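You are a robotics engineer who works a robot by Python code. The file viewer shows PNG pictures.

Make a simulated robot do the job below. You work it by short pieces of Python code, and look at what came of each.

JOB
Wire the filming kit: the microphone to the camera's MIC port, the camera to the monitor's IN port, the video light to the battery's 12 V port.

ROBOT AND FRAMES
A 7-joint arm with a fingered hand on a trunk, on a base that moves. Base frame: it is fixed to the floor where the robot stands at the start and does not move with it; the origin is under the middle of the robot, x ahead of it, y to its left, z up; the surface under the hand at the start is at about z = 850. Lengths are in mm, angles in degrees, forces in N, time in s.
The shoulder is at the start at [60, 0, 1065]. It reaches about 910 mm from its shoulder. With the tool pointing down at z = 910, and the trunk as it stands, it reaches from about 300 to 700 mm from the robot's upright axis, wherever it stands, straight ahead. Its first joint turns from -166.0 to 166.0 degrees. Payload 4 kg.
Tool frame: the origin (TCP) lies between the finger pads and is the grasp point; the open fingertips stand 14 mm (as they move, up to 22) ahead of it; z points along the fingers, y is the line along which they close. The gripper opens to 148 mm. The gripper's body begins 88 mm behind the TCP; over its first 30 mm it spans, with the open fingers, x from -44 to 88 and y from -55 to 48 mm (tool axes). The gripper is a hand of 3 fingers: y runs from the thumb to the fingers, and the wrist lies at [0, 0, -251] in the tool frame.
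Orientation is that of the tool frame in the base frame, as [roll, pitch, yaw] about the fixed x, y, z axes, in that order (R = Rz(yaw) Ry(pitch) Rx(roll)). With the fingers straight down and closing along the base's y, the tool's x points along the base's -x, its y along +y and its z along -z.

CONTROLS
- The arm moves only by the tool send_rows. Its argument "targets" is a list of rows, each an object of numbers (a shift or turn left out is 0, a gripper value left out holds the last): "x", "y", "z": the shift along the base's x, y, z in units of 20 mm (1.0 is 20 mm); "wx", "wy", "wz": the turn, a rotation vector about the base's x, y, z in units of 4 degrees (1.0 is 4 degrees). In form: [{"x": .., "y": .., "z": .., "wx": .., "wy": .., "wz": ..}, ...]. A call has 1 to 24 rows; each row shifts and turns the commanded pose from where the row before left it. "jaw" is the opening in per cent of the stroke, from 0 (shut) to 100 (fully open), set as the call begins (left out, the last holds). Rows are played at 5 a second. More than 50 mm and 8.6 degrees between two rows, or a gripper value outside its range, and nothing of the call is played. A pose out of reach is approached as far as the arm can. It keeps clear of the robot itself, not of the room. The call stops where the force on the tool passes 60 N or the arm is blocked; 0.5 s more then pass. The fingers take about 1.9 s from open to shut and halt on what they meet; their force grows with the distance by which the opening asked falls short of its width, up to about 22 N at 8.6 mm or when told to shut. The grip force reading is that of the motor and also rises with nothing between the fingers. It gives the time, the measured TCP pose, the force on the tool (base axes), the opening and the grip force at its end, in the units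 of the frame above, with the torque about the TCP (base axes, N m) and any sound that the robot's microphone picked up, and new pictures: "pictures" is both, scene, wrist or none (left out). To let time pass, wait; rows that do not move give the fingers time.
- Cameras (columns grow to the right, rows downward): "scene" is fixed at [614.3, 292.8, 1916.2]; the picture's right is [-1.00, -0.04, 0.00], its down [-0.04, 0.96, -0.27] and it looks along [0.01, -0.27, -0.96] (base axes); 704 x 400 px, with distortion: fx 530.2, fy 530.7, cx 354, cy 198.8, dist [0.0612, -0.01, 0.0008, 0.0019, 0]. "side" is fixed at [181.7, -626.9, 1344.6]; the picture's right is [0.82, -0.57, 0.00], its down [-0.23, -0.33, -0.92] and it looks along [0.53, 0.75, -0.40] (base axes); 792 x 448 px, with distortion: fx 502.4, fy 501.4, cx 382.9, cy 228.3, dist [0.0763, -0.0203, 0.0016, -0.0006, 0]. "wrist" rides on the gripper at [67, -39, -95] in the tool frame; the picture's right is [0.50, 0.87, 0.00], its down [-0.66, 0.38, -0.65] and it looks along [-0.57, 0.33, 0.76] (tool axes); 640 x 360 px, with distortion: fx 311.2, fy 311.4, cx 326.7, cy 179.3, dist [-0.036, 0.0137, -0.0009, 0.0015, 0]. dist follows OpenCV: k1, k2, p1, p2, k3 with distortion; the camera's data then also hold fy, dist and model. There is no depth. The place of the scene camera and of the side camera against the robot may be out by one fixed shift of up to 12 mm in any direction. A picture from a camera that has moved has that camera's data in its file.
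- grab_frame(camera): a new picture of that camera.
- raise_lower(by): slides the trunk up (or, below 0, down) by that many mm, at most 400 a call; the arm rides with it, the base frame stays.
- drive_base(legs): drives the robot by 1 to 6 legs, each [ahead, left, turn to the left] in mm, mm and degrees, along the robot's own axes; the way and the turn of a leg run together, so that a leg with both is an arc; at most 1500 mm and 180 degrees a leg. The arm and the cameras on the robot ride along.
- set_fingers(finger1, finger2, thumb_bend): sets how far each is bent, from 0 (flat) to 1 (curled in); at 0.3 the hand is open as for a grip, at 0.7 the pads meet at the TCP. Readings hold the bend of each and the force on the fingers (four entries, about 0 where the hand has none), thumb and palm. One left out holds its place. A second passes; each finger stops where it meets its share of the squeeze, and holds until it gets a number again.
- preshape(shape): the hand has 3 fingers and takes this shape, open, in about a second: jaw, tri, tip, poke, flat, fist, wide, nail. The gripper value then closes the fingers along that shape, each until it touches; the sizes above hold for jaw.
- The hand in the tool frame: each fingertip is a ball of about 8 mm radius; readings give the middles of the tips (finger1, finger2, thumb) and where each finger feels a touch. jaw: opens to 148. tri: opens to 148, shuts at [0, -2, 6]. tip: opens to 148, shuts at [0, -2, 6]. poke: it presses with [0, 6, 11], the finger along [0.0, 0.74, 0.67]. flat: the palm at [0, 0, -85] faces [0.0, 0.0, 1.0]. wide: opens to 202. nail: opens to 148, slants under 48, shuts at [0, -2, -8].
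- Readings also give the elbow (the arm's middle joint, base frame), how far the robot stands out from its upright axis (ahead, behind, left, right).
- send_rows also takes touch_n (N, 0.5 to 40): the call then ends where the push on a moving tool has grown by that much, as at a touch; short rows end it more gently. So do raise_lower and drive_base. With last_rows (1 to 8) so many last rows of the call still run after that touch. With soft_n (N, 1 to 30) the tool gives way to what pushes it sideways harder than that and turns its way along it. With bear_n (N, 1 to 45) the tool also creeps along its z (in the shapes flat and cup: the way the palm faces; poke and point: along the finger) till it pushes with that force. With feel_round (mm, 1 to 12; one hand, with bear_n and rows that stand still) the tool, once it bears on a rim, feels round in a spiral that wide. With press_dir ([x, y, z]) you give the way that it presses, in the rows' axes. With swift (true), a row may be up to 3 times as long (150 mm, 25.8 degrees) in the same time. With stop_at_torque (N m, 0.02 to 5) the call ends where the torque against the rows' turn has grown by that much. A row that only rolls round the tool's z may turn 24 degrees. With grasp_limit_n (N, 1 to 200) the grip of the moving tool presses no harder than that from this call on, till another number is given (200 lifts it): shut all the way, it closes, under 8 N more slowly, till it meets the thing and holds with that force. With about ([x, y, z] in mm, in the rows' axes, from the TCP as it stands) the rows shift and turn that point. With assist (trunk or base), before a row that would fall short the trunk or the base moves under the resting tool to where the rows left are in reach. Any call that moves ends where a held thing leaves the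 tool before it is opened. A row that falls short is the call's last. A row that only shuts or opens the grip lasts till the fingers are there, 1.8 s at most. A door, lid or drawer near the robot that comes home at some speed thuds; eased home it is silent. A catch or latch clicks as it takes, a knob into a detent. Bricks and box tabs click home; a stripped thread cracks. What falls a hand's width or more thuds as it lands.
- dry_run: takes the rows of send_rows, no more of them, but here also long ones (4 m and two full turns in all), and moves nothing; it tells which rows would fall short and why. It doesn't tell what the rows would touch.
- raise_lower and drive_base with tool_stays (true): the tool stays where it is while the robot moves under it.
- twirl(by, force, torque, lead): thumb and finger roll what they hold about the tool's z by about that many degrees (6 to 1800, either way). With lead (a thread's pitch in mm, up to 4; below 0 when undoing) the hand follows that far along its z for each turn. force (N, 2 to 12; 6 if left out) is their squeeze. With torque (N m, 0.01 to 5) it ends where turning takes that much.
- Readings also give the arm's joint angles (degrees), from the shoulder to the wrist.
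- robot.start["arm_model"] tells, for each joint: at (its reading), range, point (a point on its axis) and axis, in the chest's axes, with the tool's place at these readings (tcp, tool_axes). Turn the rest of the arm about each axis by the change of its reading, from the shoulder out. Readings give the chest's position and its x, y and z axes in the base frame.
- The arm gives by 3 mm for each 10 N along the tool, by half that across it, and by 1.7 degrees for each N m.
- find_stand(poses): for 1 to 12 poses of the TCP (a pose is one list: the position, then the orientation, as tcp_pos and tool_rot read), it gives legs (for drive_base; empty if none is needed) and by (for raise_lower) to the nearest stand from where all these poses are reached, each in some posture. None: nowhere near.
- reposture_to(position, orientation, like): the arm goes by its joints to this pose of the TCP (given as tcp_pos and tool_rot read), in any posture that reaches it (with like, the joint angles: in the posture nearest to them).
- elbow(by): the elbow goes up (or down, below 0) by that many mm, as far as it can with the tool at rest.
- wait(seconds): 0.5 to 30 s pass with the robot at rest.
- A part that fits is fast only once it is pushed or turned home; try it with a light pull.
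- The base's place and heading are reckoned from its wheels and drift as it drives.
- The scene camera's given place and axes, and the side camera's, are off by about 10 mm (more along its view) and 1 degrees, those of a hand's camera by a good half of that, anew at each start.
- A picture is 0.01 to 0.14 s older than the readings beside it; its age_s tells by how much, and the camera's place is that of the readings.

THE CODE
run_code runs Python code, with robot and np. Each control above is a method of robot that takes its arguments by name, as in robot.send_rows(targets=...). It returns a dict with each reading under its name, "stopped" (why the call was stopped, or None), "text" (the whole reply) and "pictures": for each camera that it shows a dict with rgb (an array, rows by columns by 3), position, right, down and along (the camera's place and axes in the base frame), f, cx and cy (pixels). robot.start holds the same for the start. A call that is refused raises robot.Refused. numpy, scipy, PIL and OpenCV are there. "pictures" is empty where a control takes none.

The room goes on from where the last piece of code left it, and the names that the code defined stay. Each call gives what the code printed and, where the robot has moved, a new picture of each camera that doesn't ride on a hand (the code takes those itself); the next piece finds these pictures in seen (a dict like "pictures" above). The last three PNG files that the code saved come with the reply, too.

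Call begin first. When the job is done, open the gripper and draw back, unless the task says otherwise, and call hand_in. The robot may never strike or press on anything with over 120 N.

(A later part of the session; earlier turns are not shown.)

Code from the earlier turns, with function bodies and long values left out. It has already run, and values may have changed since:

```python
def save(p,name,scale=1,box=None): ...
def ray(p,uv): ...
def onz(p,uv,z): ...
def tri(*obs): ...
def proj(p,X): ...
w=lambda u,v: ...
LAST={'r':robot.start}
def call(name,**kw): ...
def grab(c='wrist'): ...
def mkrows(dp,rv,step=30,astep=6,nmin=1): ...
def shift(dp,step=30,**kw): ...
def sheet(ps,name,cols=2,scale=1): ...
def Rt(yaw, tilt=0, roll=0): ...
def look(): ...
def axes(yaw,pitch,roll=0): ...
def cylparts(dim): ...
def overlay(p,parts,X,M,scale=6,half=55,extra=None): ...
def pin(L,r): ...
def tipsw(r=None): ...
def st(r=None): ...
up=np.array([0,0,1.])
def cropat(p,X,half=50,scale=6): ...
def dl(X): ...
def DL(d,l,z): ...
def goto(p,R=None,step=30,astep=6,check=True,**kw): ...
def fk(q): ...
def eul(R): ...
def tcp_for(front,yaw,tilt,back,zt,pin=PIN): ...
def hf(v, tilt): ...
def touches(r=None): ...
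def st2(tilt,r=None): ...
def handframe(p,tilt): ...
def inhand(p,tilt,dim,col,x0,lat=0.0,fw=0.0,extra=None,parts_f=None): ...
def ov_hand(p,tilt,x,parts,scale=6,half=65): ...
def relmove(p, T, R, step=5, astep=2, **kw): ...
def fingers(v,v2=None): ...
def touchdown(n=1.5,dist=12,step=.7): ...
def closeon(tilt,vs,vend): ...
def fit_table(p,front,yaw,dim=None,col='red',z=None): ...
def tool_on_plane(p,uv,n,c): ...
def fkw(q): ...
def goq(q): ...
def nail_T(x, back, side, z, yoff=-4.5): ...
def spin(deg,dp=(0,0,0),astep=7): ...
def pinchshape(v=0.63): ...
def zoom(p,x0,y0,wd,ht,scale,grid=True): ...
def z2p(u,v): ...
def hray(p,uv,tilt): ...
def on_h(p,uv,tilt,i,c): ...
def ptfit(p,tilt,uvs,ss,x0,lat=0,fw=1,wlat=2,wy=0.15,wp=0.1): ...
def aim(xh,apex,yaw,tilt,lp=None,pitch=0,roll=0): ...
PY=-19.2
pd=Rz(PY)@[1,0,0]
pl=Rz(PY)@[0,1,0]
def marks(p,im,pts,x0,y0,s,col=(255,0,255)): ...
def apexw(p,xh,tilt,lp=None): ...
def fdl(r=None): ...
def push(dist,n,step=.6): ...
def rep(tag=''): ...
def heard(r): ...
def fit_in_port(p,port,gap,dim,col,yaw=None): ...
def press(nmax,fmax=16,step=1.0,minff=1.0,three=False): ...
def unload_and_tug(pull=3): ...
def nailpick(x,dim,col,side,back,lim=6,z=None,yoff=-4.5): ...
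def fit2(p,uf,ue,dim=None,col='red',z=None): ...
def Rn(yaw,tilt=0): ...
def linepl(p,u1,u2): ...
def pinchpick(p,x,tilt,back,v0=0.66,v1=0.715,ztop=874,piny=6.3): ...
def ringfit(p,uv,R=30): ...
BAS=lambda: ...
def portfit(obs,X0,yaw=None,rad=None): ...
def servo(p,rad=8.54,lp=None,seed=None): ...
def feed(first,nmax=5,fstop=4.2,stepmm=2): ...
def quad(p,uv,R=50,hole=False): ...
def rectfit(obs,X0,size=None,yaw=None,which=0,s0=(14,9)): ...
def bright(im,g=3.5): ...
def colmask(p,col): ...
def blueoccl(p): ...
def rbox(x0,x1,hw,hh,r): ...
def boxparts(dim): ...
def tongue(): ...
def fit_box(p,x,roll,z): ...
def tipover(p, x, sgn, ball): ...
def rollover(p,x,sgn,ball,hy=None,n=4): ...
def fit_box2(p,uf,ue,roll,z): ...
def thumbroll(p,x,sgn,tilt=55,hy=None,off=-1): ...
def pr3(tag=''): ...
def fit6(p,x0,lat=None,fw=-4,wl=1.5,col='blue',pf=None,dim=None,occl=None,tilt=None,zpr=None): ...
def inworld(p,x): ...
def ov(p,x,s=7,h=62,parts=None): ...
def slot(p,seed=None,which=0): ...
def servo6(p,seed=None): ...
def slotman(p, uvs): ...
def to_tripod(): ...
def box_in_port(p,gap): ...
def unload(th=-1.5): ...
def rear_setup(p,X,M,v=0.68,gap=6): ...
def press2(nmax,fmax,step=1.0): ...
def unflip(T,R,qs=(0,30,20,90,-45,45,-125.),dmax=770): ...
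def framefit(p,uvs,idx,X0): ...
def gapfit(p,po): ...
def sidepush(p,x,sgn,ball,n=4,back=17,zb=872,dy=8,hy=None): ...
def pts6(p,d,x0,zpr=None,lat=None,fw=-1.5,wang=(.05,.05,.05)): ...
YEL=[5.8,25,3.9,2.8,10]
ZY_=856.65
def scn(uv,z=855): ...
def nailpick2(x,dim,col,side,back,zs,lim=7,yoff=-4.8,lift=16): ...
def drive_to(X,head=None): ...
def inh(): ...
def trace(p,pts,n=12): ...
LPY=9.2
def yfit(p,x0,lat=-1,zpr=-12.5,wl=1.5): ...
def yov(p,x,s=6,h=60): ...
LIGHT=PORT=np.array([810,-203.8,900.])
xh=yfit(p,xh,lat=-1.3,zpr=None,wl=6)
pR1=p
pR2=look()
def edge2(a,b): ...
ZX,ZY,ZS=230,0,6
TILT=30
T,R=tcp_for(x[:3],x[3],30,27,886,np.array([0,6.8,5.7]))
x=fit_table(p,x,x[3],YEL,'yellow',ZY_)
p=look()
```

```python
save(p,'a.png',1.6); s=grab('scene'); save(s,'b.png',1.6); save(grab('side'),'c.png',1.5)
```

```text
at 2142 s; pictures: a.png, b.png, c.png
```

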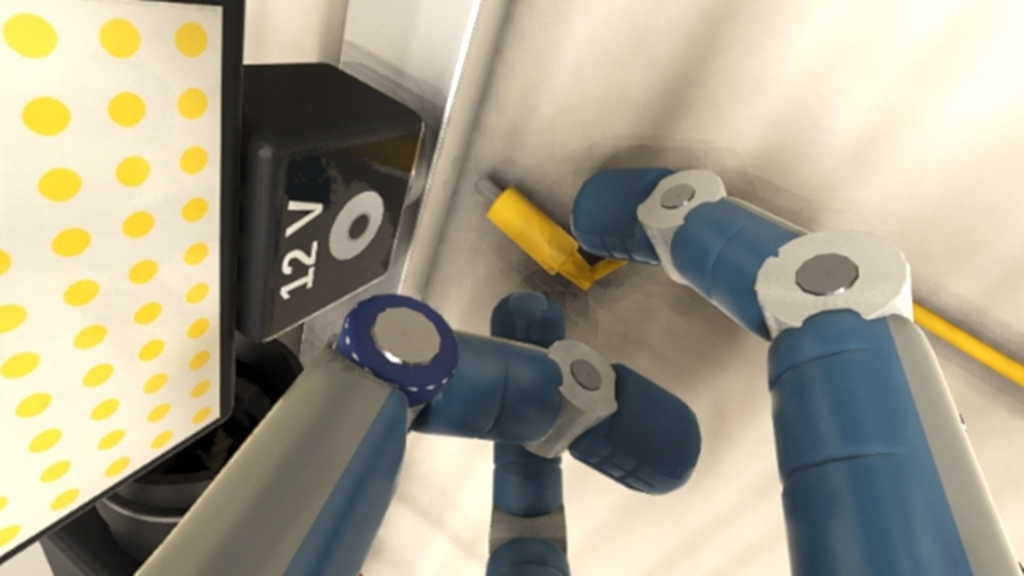

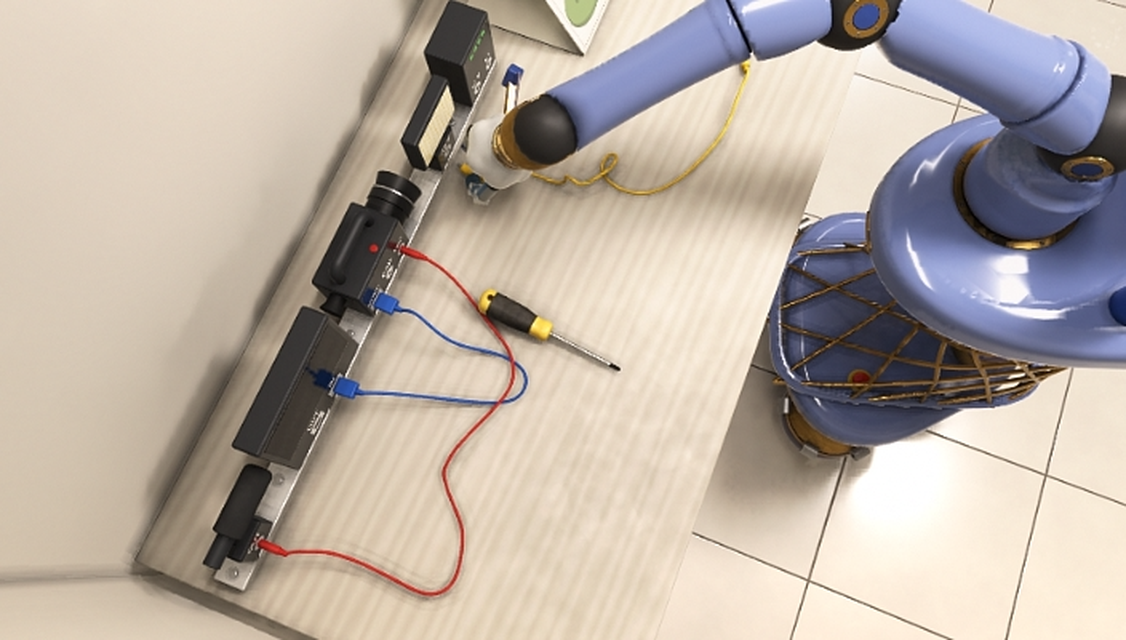

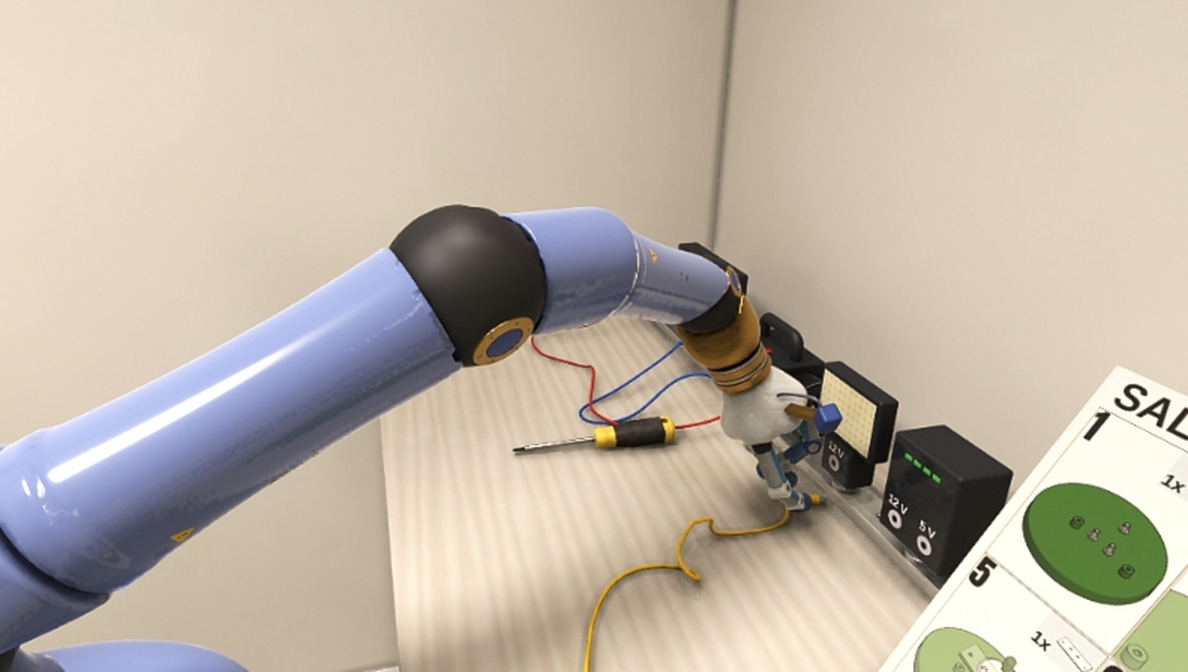

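```python
x=fit_table(p,x,x[3],YEL,'yellow',ZY_); print(x)
r=shift([0,0,2]); p=look(); x=fit_table(p,x,x[3],YEL,'yellow',ZY_); print(x)
T,R=tcp_for(x[:3],x[3],30,18,878,np.array([0,7.0,5.7])); print(T,p['tcpc'])
r=relmove(p,T,R); r=fingers(0.657); st2(30); r=call('wait',seconds=.5)
p=look(); x=fit_table(p,x,x[3],YEL,'yellow',ZY_); print(x)
tp=np.array(LAST['r']['fingertips']); tw=p['tcpc']+tp@p['Rc'].T
print('tips rel plug front (plug axes)',(tw-x[:3])@axes(x[3],0))
save(overlay(p,cylparts(YEL)+pin(LPY,2.75),x[:3],axes(*x[3:5]),6,70,extra=list(tw)),'a.png')
```

```text
[ 795.  -202.2  856.7  -28.9   -1. ]
[ 795.4 -201.6  856.7  -29.2   -0.9]
[ 782.5 -194.4  878. ] [ 772.6 -195.5  886.9]
z 877.8 F [0.0, 0.0, 0.07] ff [0.0, 0.0] tips [ -4.9 -15.5  -9.9] [-4.3 14.7 -9.5]  
[ 795.7 -201.3  856.7  -29.1   -0.6]
tips rel plug front (plug axes) [[-19.1 -15.2  10.4]
 [-18.4  15.   10.6]
 [-58.2   0.3  39.8]]
at 2145 s; pictures: scene, side, a.png
```

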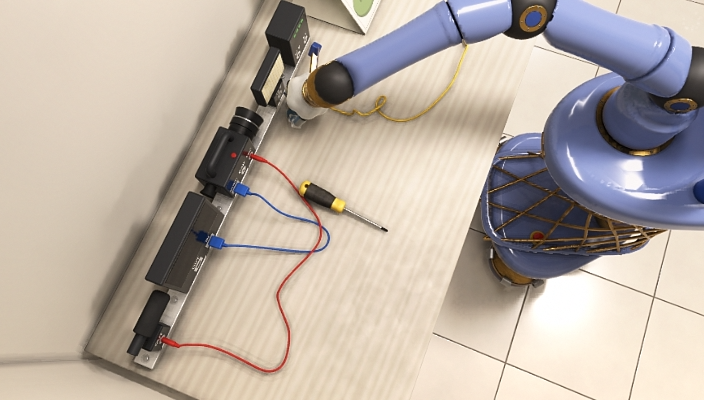

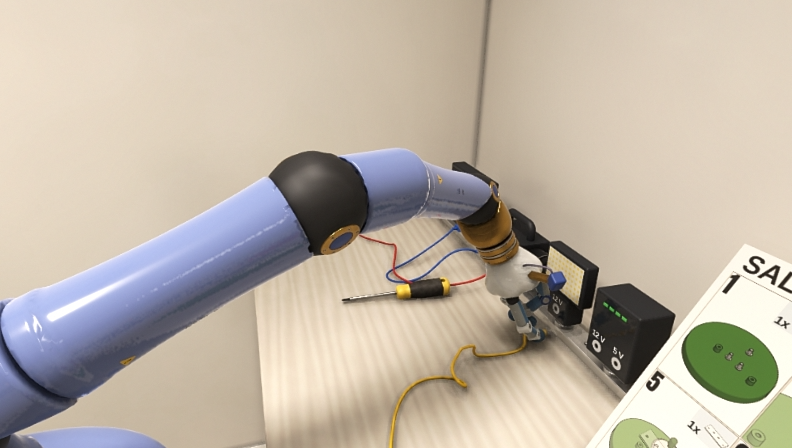

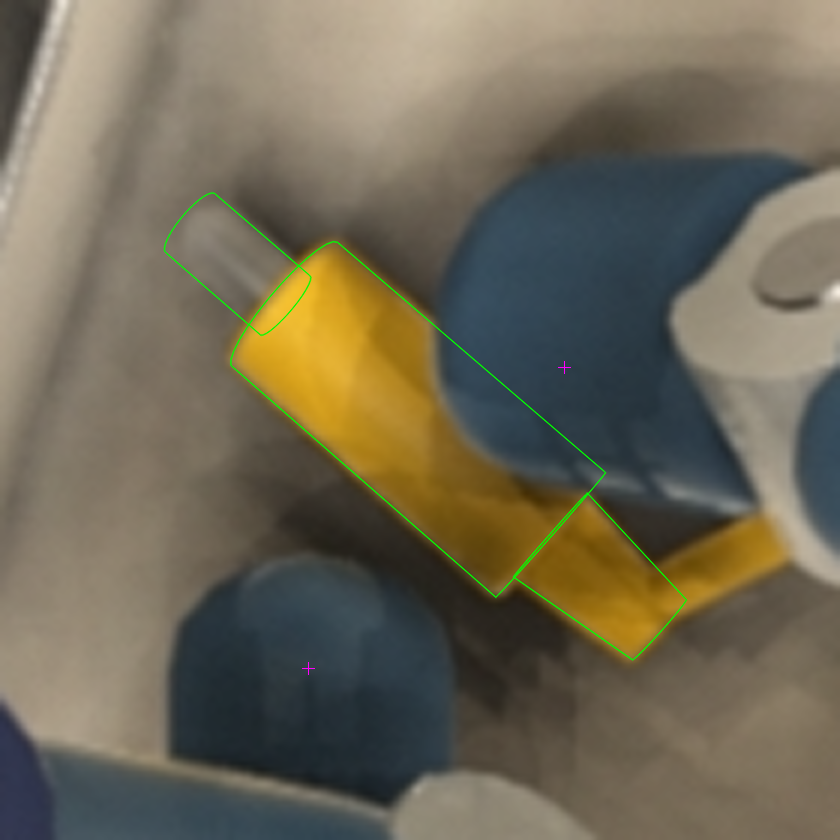

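```python
r=fingers(0.666); st2(30)
r=touchdown(2.0,9.6,.4); st2(30); r=call('wait',seconds=.5); st2(30)
p=look(); x1=fit_table(p,x,x[3],YEL,'yellow',ZY_); print(x1)
tp=np.array(LAST['r']['fingertips']); tw=p['tcpc']+tp@p['Rc'].T
print('tips rel plug front (plug axes)',(tw-x1[:3])@axes(x1[3],0))
save(overlay(p,cylparts(YEL)+pin(LPY,2.75),x1[:3],axes(*x1[3:5]),6,70,extra=list(tw)),'a.png')
```

```text
z 877.8 F [0.0, 0.24, 0.03] ff [0.0, 0.1] tips [ -3.9 -13.   -9.4] [-3.6 13.9 -8.8]  
z 869.1 F [-0.5, 0.0, 0.7] ff [0.3, 0.0] tips [ -3.9 -13.   -9.4] [-3.6 13.9 -8.8] touch [ -1.7 -10.  -19.4] - -  
z 869.2 F [0.04, -0.18, 0.28] ff [0.4, 0.0] tips [ -3.9 -13.   -9.4] [-3.6 13.9 -8.8]  
[ 794.4 -202.5  856.7  -28.7   -1. ]
tips rel plug front (plug axes) [[-18.6 -11.4   2.7]
 [-18.   15.5   3.2]
 [-58.    1.7  31.5]]
at 2152 s; pictures: scene, side, a.png
```

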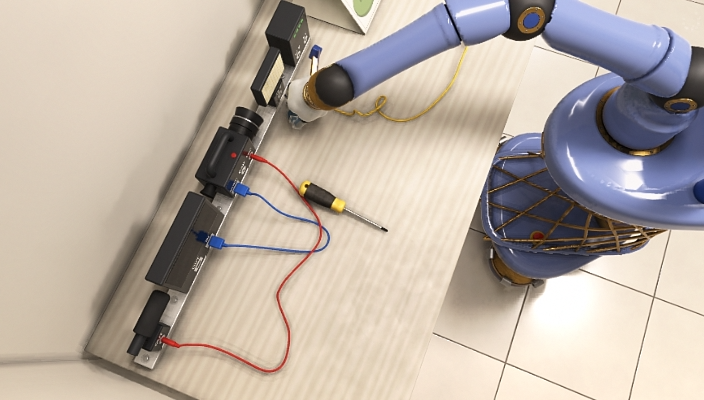

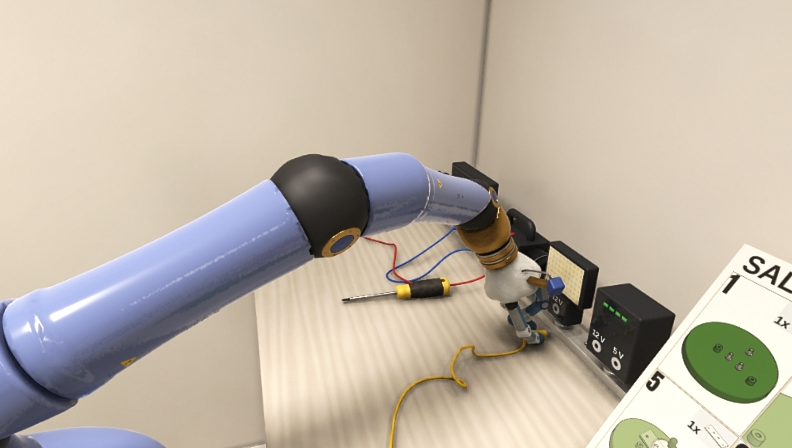

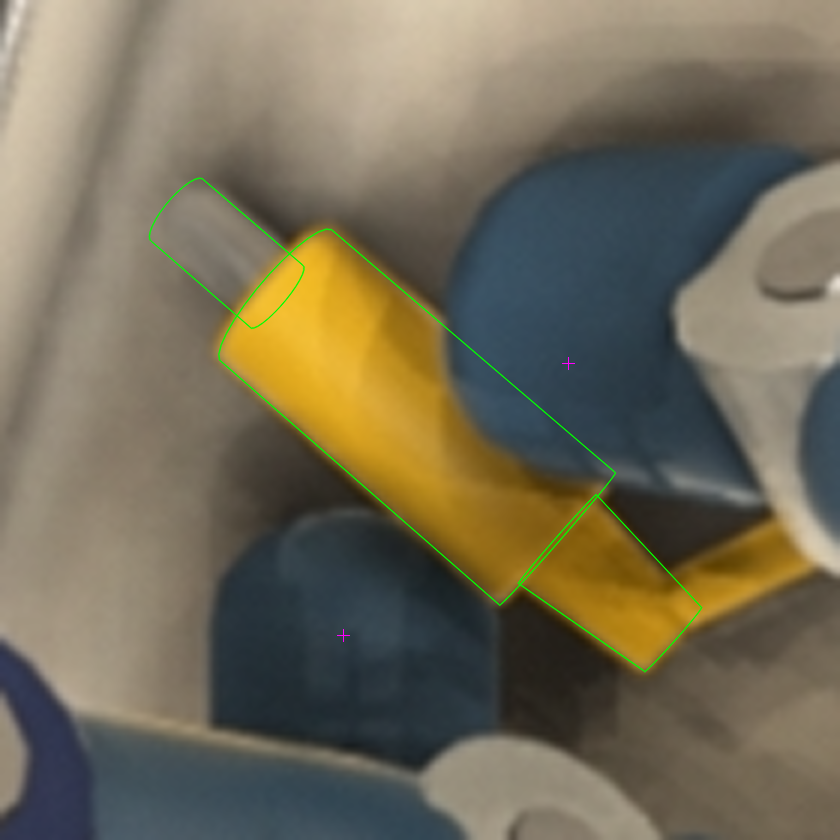

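```python
def st3(tilt=30,r=None):
    r=r or LAST['r']; tp=np.array(r['fingertips']); t=r.get('touch')
    s=f"z {r['tcp_pos'][2]} F {r.get('mean force',r['ft_force'])} ff {r['finger forces'][:2]} sep {np.linalg.norm(tp[0]-tp[1]):.1f} tips {hf(tp[0],tilt)} {hf(tp[1],tilt)}"
    if t is not None:
        s+=' touch-tip '+' '.join(str(hf(np.array(x)-tp[i],tilt)) if x is not None and not isinstance(x,str) and len(x)==3 else '-' for i,x in enumerate(t))
    print(s, (r['stopped'] or '')[:40], r.get('heard',''))
r=shift(-1.0*axes(x1[3],0)[:,1]); 
r=shift([0,0,-1.2],step=.6); r=call('wait',seconds=.5); st3()
r=fingers(0.70); st3()
r=call('wait',seconds=.5); st3()
p=look(); tp=np.array(LAST['r']['fingertips']); tw=p['tcpc']+tp@p['Rc'].T
x1=fit_table(p,x1,x1[3],YEL,'yellow',ZY_); print(x1)
print('tips rel plug front (plug axes)',(tw-x1[:3])@axes(x1[3],0))
save(overlay(p,cylparts(YEL)+pin(LPY,2.75),x1[:3],axes(*x1[3:5]),6,70,extra=list(tw)),'a.png')
```

```text
z 868.4 F [0.3, 0.27, 3.54] ff [1.5, 2.4] sep 25.4 tips [ -4.1 -12.6  -9.4] [-3.1 12.7 -7.8] touch-tip [ 1.6  4.3 -8.2] [  1.9  -4.2 -11.1] -  
z 868.8 F [0.11, 0.77, 3.3] ff [4.0, 5.9] sep 23.8 tips [ -2.  -14.5  -9.2] [-0.5  9.2 -9.8] touch-tip [ 0.3  6.2 -2.9] [ 0.8 -5.1 -4.2] -  
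z 868.8 F [-0.17, 1.13, 4.8] ff [4.1, 5.2] sep 22.5 tips [ -2.  -14.5  -9.2] [-1.2  8.  -8.5] touch-tip [ 1.3  7.3 -3.9] [ 0.2 -3.6 -4.9] -  
[ 793.8 -207.2  856.7  -31.2   -0.7]
tips rel plug front (plug axes) [[-18.8 -10.2   2. ]
 [-18.9  12.3   2.6]
 [-61.5   2.3  33.2]]
at 2155 s; pictures: scene, side, a.png
```

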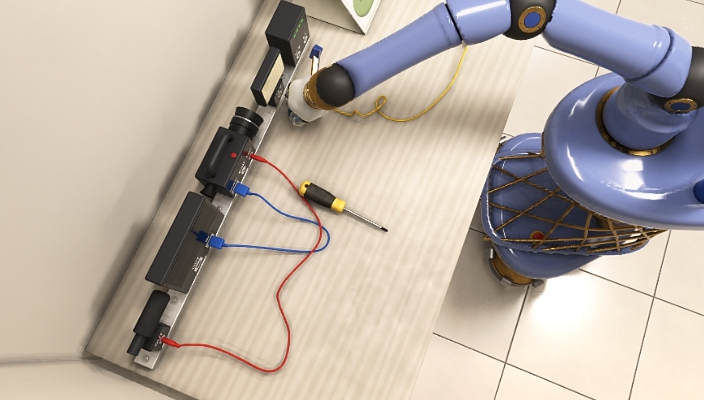

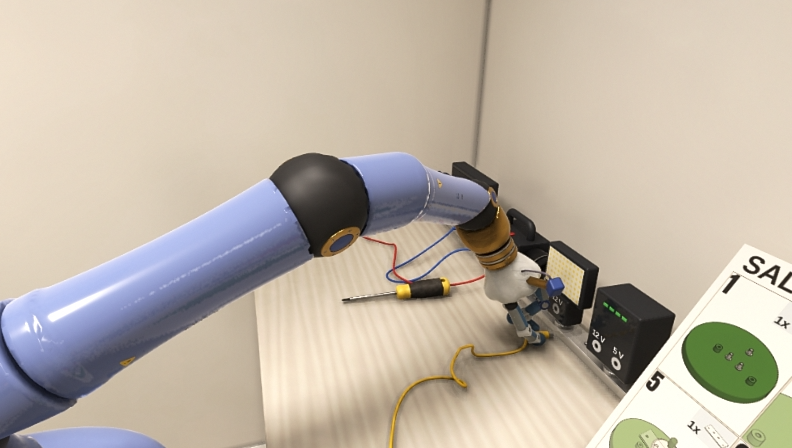

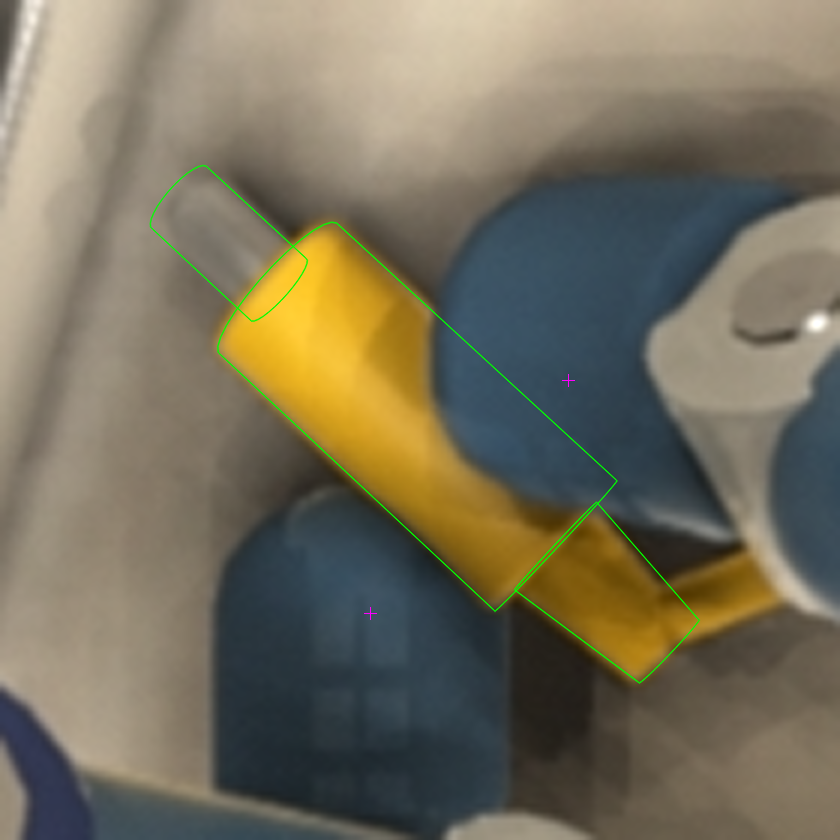

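```python
r=call('send_rows',targets=[{}],grasp_limit_n=14); r=fingers(0.715); st3()
r=call('wait',seconds=.5); st3()
for dz in (1,1,2,4):
    r=shift([0,0,dz],step=1); r=call('wait',seconds=.5); st3()
p=look(); print(xh)
xh1=yfit(p,np.array([18,-2,-12,0,0,0.]),lat=-2); print(xh1)
save(yov(p,xh1,6,70),'a.png')
```

```text
z 868.3 F [-0.64, 0.49, 3.29] ff [8.8, 6.5] sep 21.1 tips [ -0.3 -12.9  -8.3] [-0.4  8.2 -8.5] touch-tip [ 0.3  4.5 -4.8] [ 0.2 -4.  -1. ] -  
z 868.3 F [-0.33, 0.61, 3.37] ff [8.7, 6.6] sep 21.1 tips [ -0.3 -12.9  -8.3] [-0.4  8.2 -8.5] touch-tip [ 0.9  5.2 -4.1] [ 0.3 -4.4 -0.7] -  
z 869.4 F [0.3, 0.77, 1.82] ff [7.4, 6.2] sep 21.3 tips [ -1.3 -13.3  -9.2] [-1.1  8.  -8.5] touch-tip [ 1.9  5.6 -2.6] [ 0.  -5.  -2.3] -  
z 870.3 F [0.29, 0.17, 0.91] ff [6.3, 5.3] sep 21.3 tips [ -0.2 -14.1  -9.2] [-1.1  7.2 -8.3] touch-tip [-0.1  5.1 -4. ] [-0.1 -4.9 -2.6] -  
z 870.7 F [-0.13, 0.17, -0.13] ff [5.2, 4.9] sep 22.5 tips [ -0.5 -15.2  -9.7] [-1.1  7.2 -8.3] touch-tip [-0.9  6.3 -3. ] [ 0.5 -5.1 -2. ] -  
z 875.0 F [-0.12, 0.42, -0.66] ff [5.0, 4.8] sep 22.5 tips [ -0.5 -15.2  -9.7] [-1.1  7.2 -8.3] touch-tip [-1.1  6.5 -2.1] [-0.2 -5.2 -2.7] -  
[ 21.1  -3.  -13.9  -4.3   1.8   0. ]
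[ 17.3  -3.6 -12.8   4.2   1.2   0. ]
at 2162 s; pictures: scene, side, a.png
```

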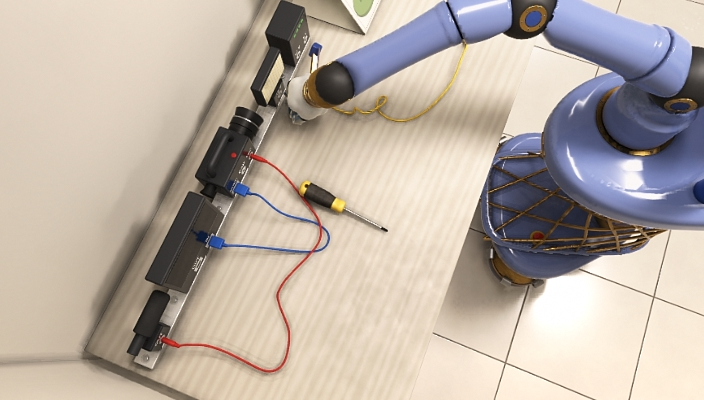

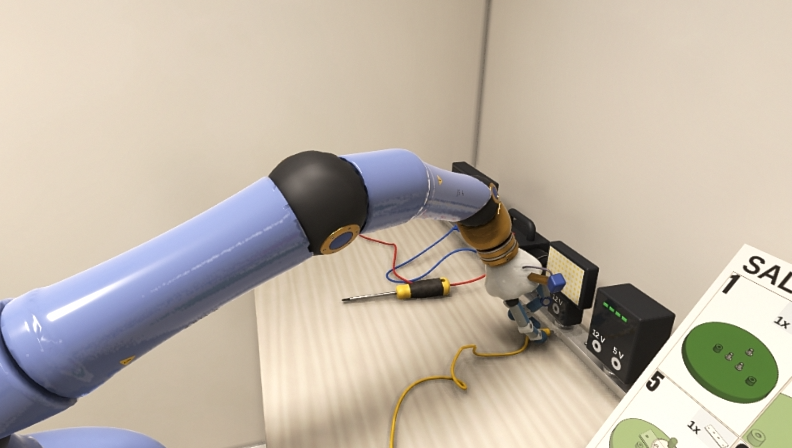

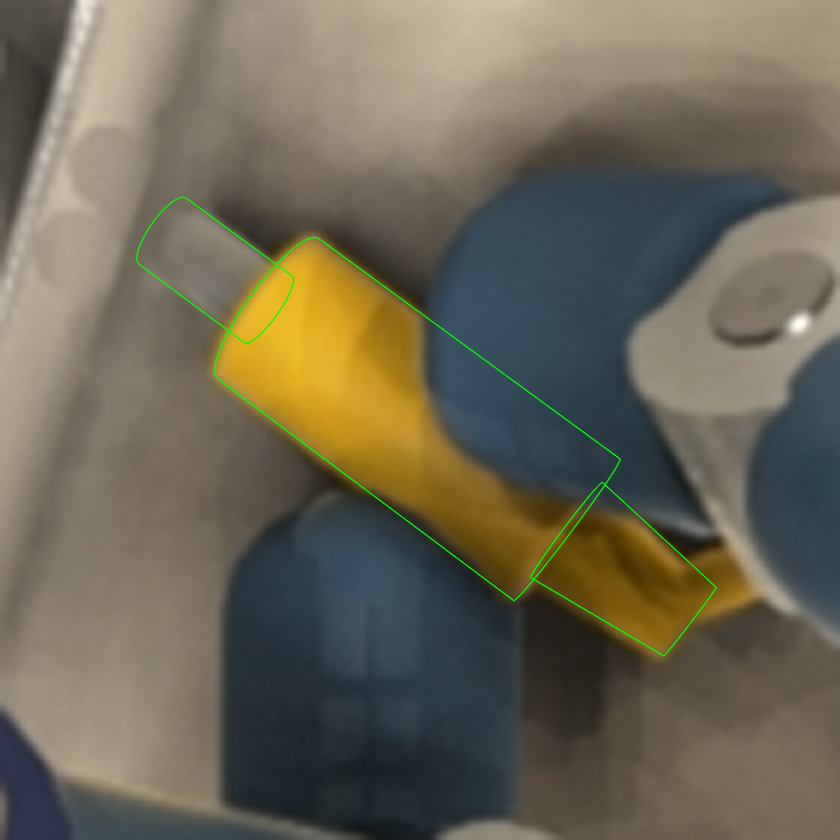

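```python
ims=[yov(p,xh1,4,60)]
for i in range(3):
    r=call('wait',seconds=4); st3(); q=look(); ims.append(yov(q,xh1,4,60)); print(yfit(q,xh1,lat=-3.6))
sheet(ims,'a.png')
print(inworld(q,xh1), dl(apexw(q,xh1,TILT,LPY)))
```

```text
z 874.9 F [0.0, 0.02, -0.14] ff [5.1, 4.9] sep 22.5 tips [ -0.5 -15.2  -9.7] [-1.1  7.2 -8.3] touch-tip [-0.2  6.5 -2.1] [ 0.6 -5.2 -2.8] -  
[ 17.1  -4.1 -11.9   4.    2.1   0. ]
z 874.9 F [0.06, -0.14, -0.15] ff [5.0, 4.9] sep 22.5 tips [ -0.5 -15.2  -9.7] [-1.1  7.2 -8.3] touch-tip [-0.5  6.6 -2.6] [ 0.8 -5.  -2.8] -  
[ 17.2  -4.  -12.2   4.3   1.4   0. ]
z 874.9 F [0.04, 0.0, -0.07] ff [5.0, 4.8] sep 22.5 tips [ -0.5 -15.2  -9.7] [-1.1  7.2 -8.3] touch-tip [-0.5  5.5 -2. ] [ 0.7 -5.1 -2.7] -  
[ 17.1  -3.4 -13.3   6.6  -2.8   0. ]
(array([ 795.5, -207.2,  863.2]), array([[ 0.9,  0.4, -0. ],
       [-0.4,  0.9,  0. ],
       [ 0. , -0. ,  1. ]]), array([-25.1,   0.8,  -0.1])) [828.2  69.3 863.3]
at 2174 s; pictures: scene, side, a.png
```

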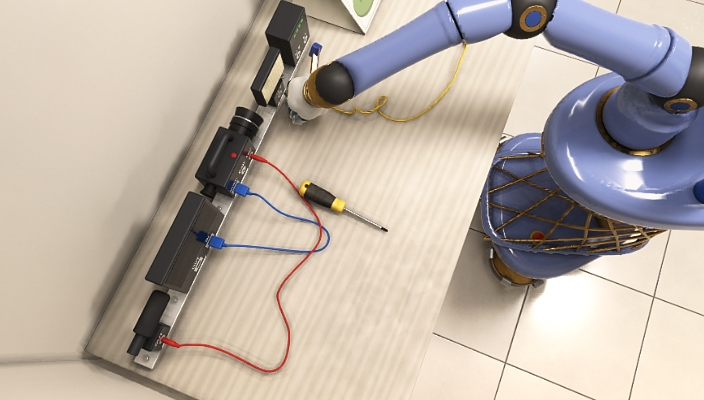

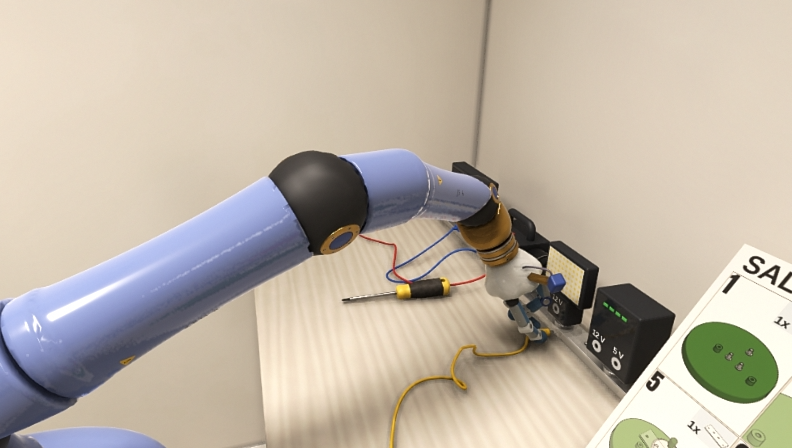

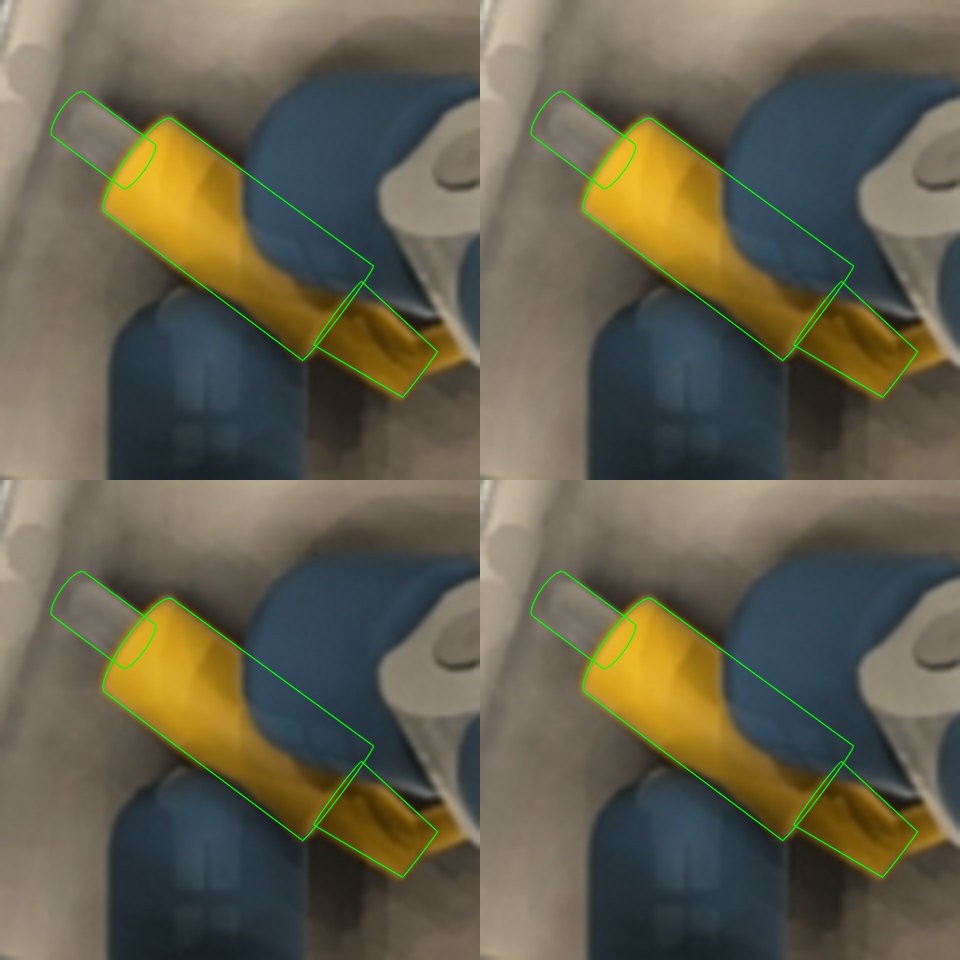

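```python
xh=np.array([17.2,-3.6,-12.6,4.3,1.2,0]); PORT=np.array(LIGHT,float); print(PORT,dl(PORT))
r=shift(-10*pd+5*up,step=3)
T,R=aim(xh,PORT-12*pd,PY,TILT,lp=LPY); p=look(); print(dl(T),dl(p['tcpc']))
r=relmove(p,T,R,step=4,astep=1.5); r=call('wait',seconds=.7); st3()
p=look(); x_=yfit(p,xh,lat=-3.8); print(x_)
po,A=servo(p,8.54,LPY)
save(overlay(p,cylparts(YEL)+pin(LPY,2.75),*inworld(p,xh)[:2],6,80,extra=[po,A]),'a.png')
```

```text
[ 810.  -203.8  900. ] [831.6  78.3 900. ]
[793.7  83.  913. ] [792.9  77.1 879.4]
z 912.8 F [-0.15, 0.04, -0.03] ff [4.9, 4.9] sep 22.4 tips [ -0.5 -15.2  -9.7] [-1.1  7.1 -8.1] touch-tip [-0.2  6.7 -2.4] [-0.  -5.1 -2.8] -  
[ 17.4  -2.9 -14.2   6.7  -2.4   0. ]
port [ 808.  -205.3  901.5  -18.6    8.5] 0.3 port-apex [11.7 -0.9  1.3]
at 2178 s; pictures: scene, side, a.png
```

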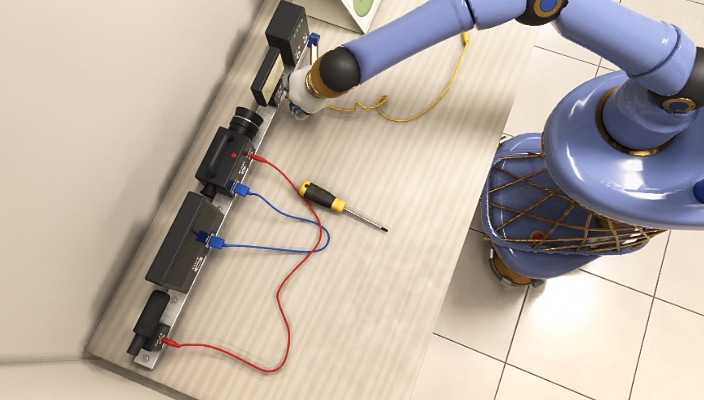

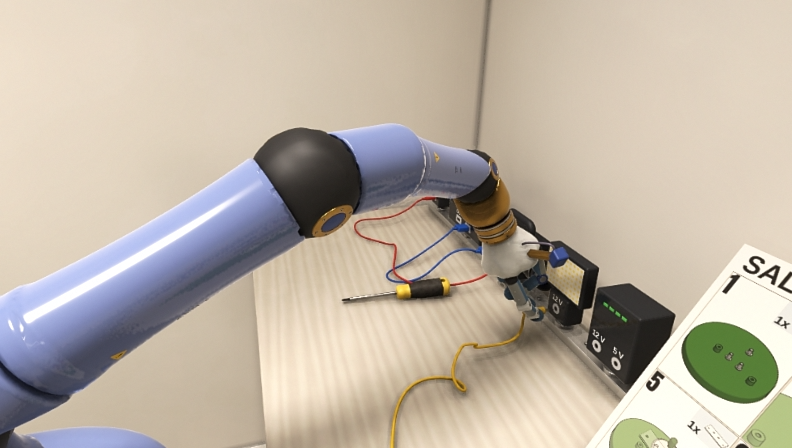

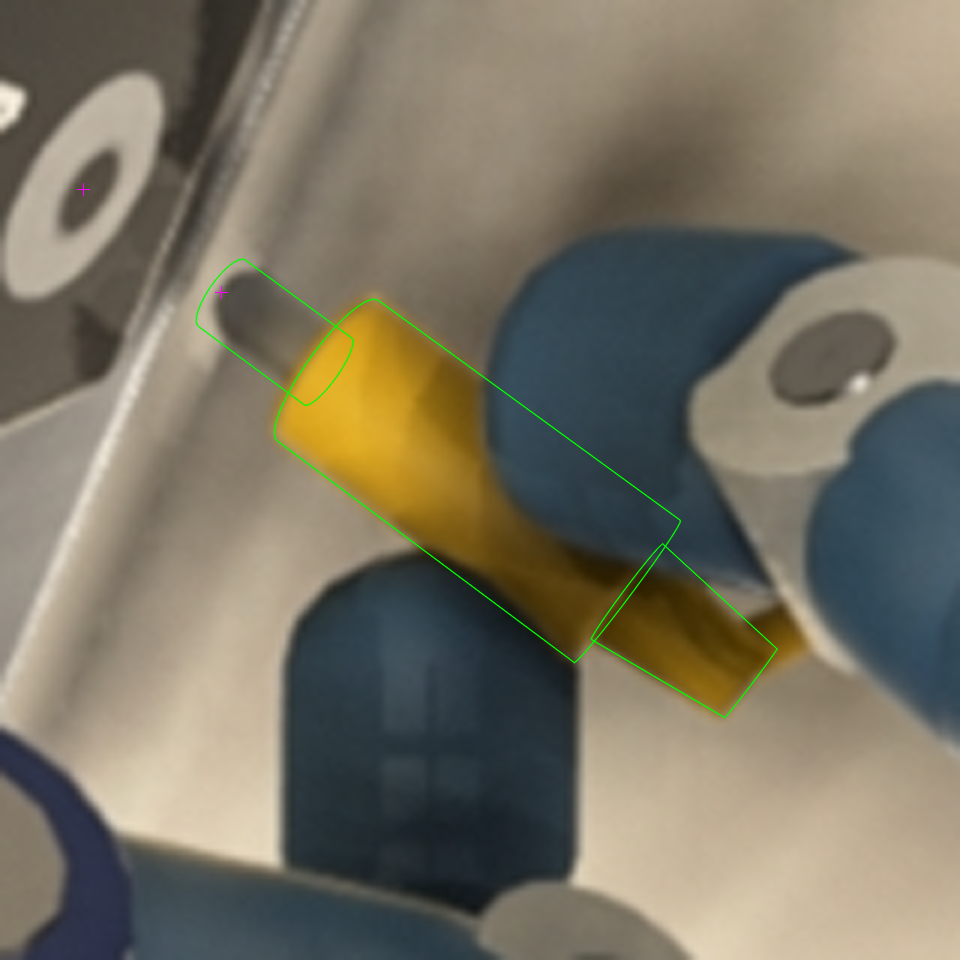

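```python
e=(po-A)@BAS()
r=shift(7.5*pd+e[1]*pl+e[2]*up,step=2); r=call('wait',seconds=.7); st3()
p=look(); po,A=servo(p,8.54,LPY)
save(overlay(p,cylparts(YEL)+pin(LPY,2.75),*inworld(p,xh)[:2],6,80,extra=[po,A]),'a.png')
print(ZX,ZY,ZS, proj(p,po), (po-p['position'])@BAS())
```

```text
z 913.1 F [-0.1, 0.29, 0.29] ff [5.0, 4.9] sep 22.4 tips [ -0.5 -15.2  -9.7] [-1.1  7.1 -8.1] touch-tip [ 0.1  5.9 -1.7] [ 0.4 -5.6 -2.3] -  
port [ 809.6 -205.   902.3  -18.6    8.5] 0.34 port-apex [4.1 0.2 0.9]
230 0 6 [[288.3 109.6]] [  45.7   59.1 -107.5]
at 2180 s; pictures: scene, side, a.png
```

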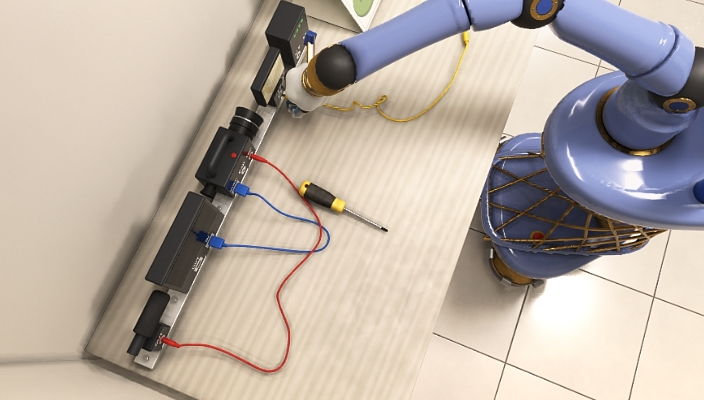

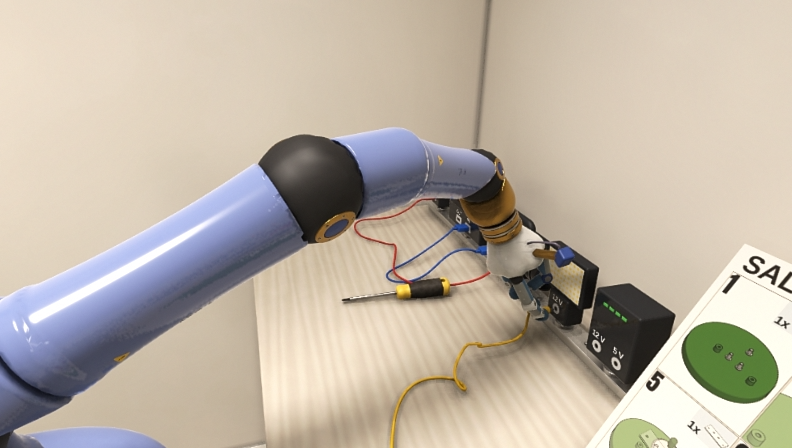

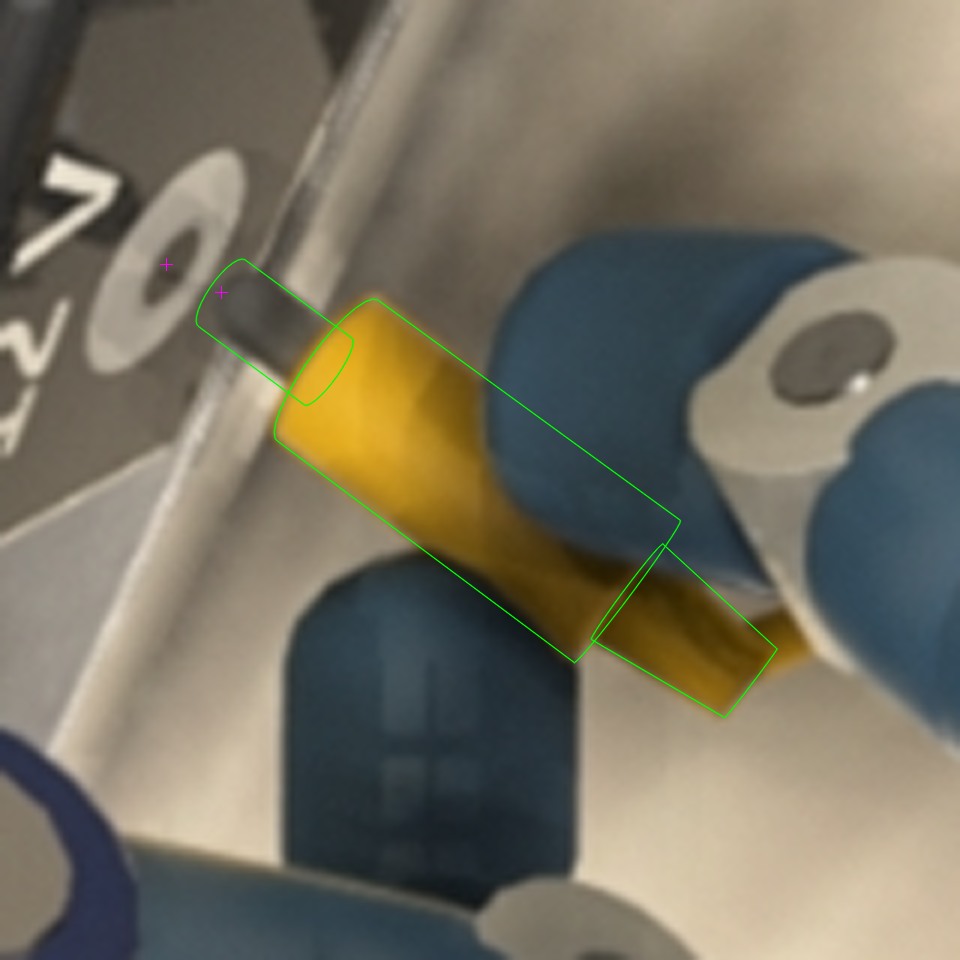

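```python
def creep(n,step=.5,fth=.6):
    ims=[]; r=call('wait',seconds=.6); F0=np.array(r['mean force'])
    for i in range(n):
        r=call('send_rows',targets=mkrows(step*pd,[0,0,0],.5)+[{}]*3); heard(r)
        F=(np.array(r['mean force'])-F0)@BAS(); ff=np.array(r['finger forces'])
        print(i,'tcp',(np.array(r['tcp_pos'])-PORT)@BAS(),'F',F,'ff',ff[:2])
        if F[0]<-fth or r['stopped'] or min(ff[:2])<2: break
    return look()
r=shift(1.5*pd,step=.7)
p=creep(12)
po,A=servo(p,8.54,LPY)
save(overlay(p,cylparts(YEL)+pin(LPY,2.75),*inworld(p,xh)[:2],6,80,extra=[po,A]),'a.png')
save(zoom(p,265,85,70,60,14,False),'b.png')
```

```text
0 tcp [-28.4   5.5  14. ] F [0.1 0.4 0.4] ff [4.9 4.9]
1 tcp [-27.    5.2  13.9] F [0.7 0.2 0.2] ff [4.9 4.9]
2 tcp [-27.9   5.2  13.7] F [ 0.1 -0.3  0.3] ff [5.  4.9]
3 tcp [-27.8   5.1  13.7] F [0.4 0.3 0.3] ff [4.9 5. ]
  stopped: stopped in row 4: the held thing left the tool; the commanded pose is 
4 tcp [-27.1   4.8  13.9] F [ 0.1 -0.3  0.3] ff [0. 0.]
port [ 810.5 -205.3  902.   -18.4    8.5] 0.3 port-apex [ 0.3  0.6 -0.4]
at 2187 s; pictures: scene, side, a.png, b.png
```

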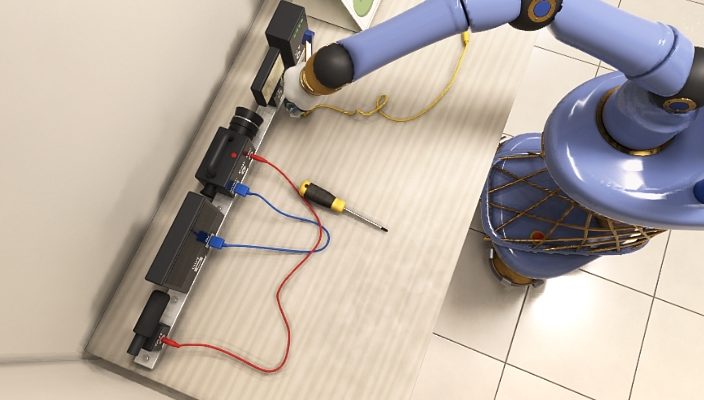

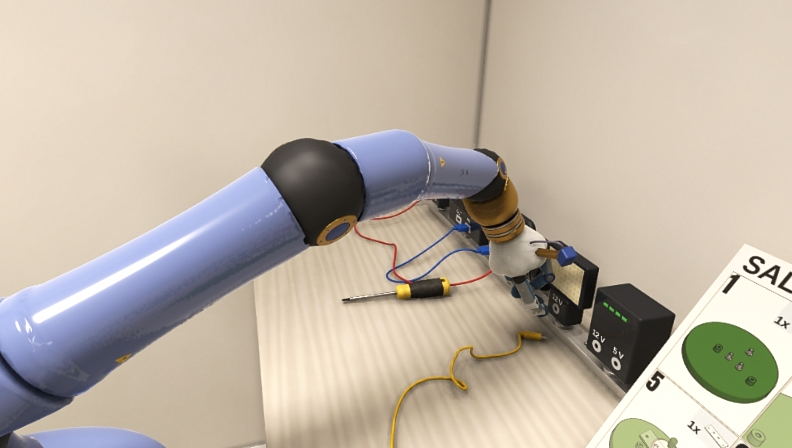

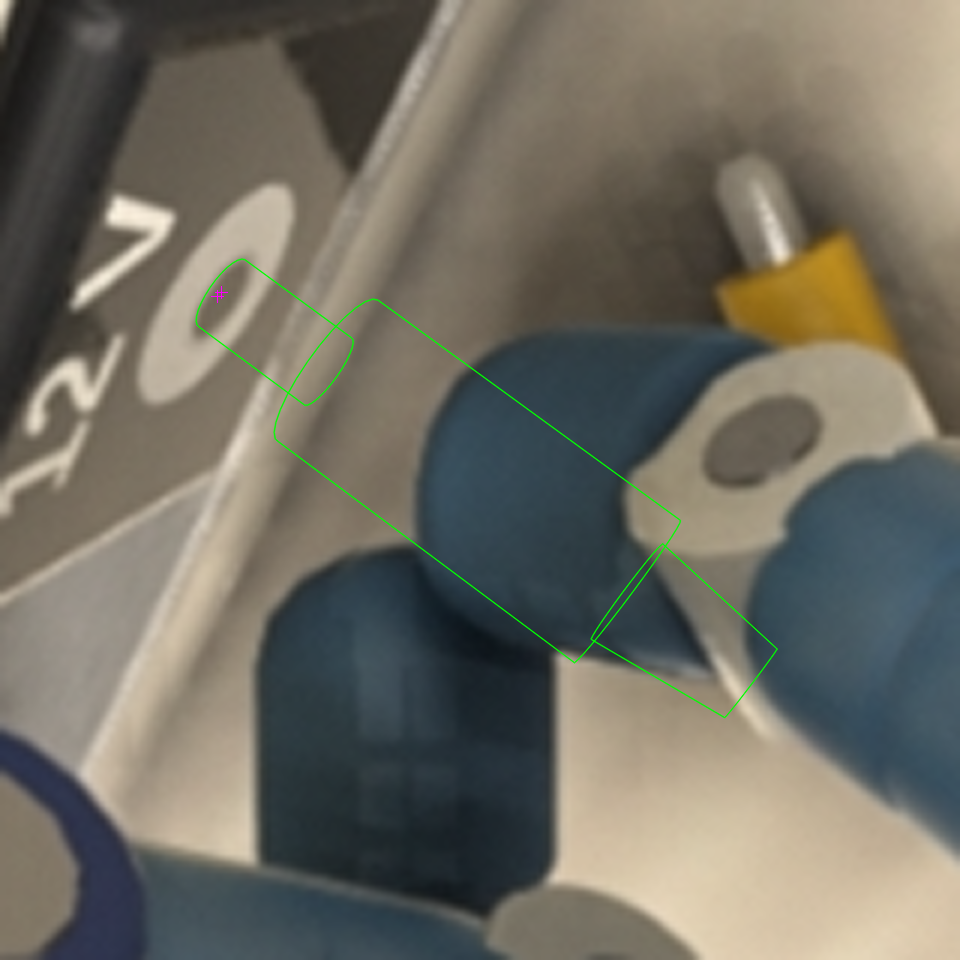

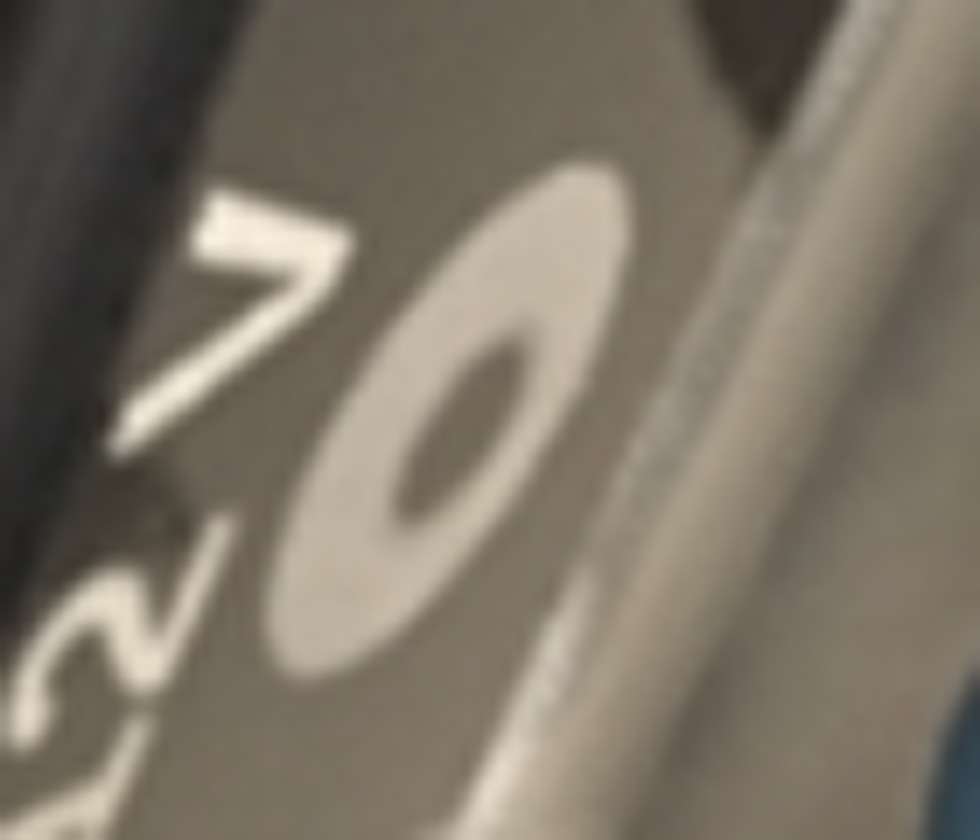

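```python
r=fingers(0.63); r=shift(-60*pd+30*up,step=10); r=call('wait',seconds=.7)
p=look(); save(p,'a.png',1.6); print(dl(p['tcpc']))
s=grab('scene'); save(s,'b.png',3.2,box=(250,10,530,190))
```

```text
[745.9  79.9 944.4]
at 2191 s; pictures: scene, side, a.png, b.png
```

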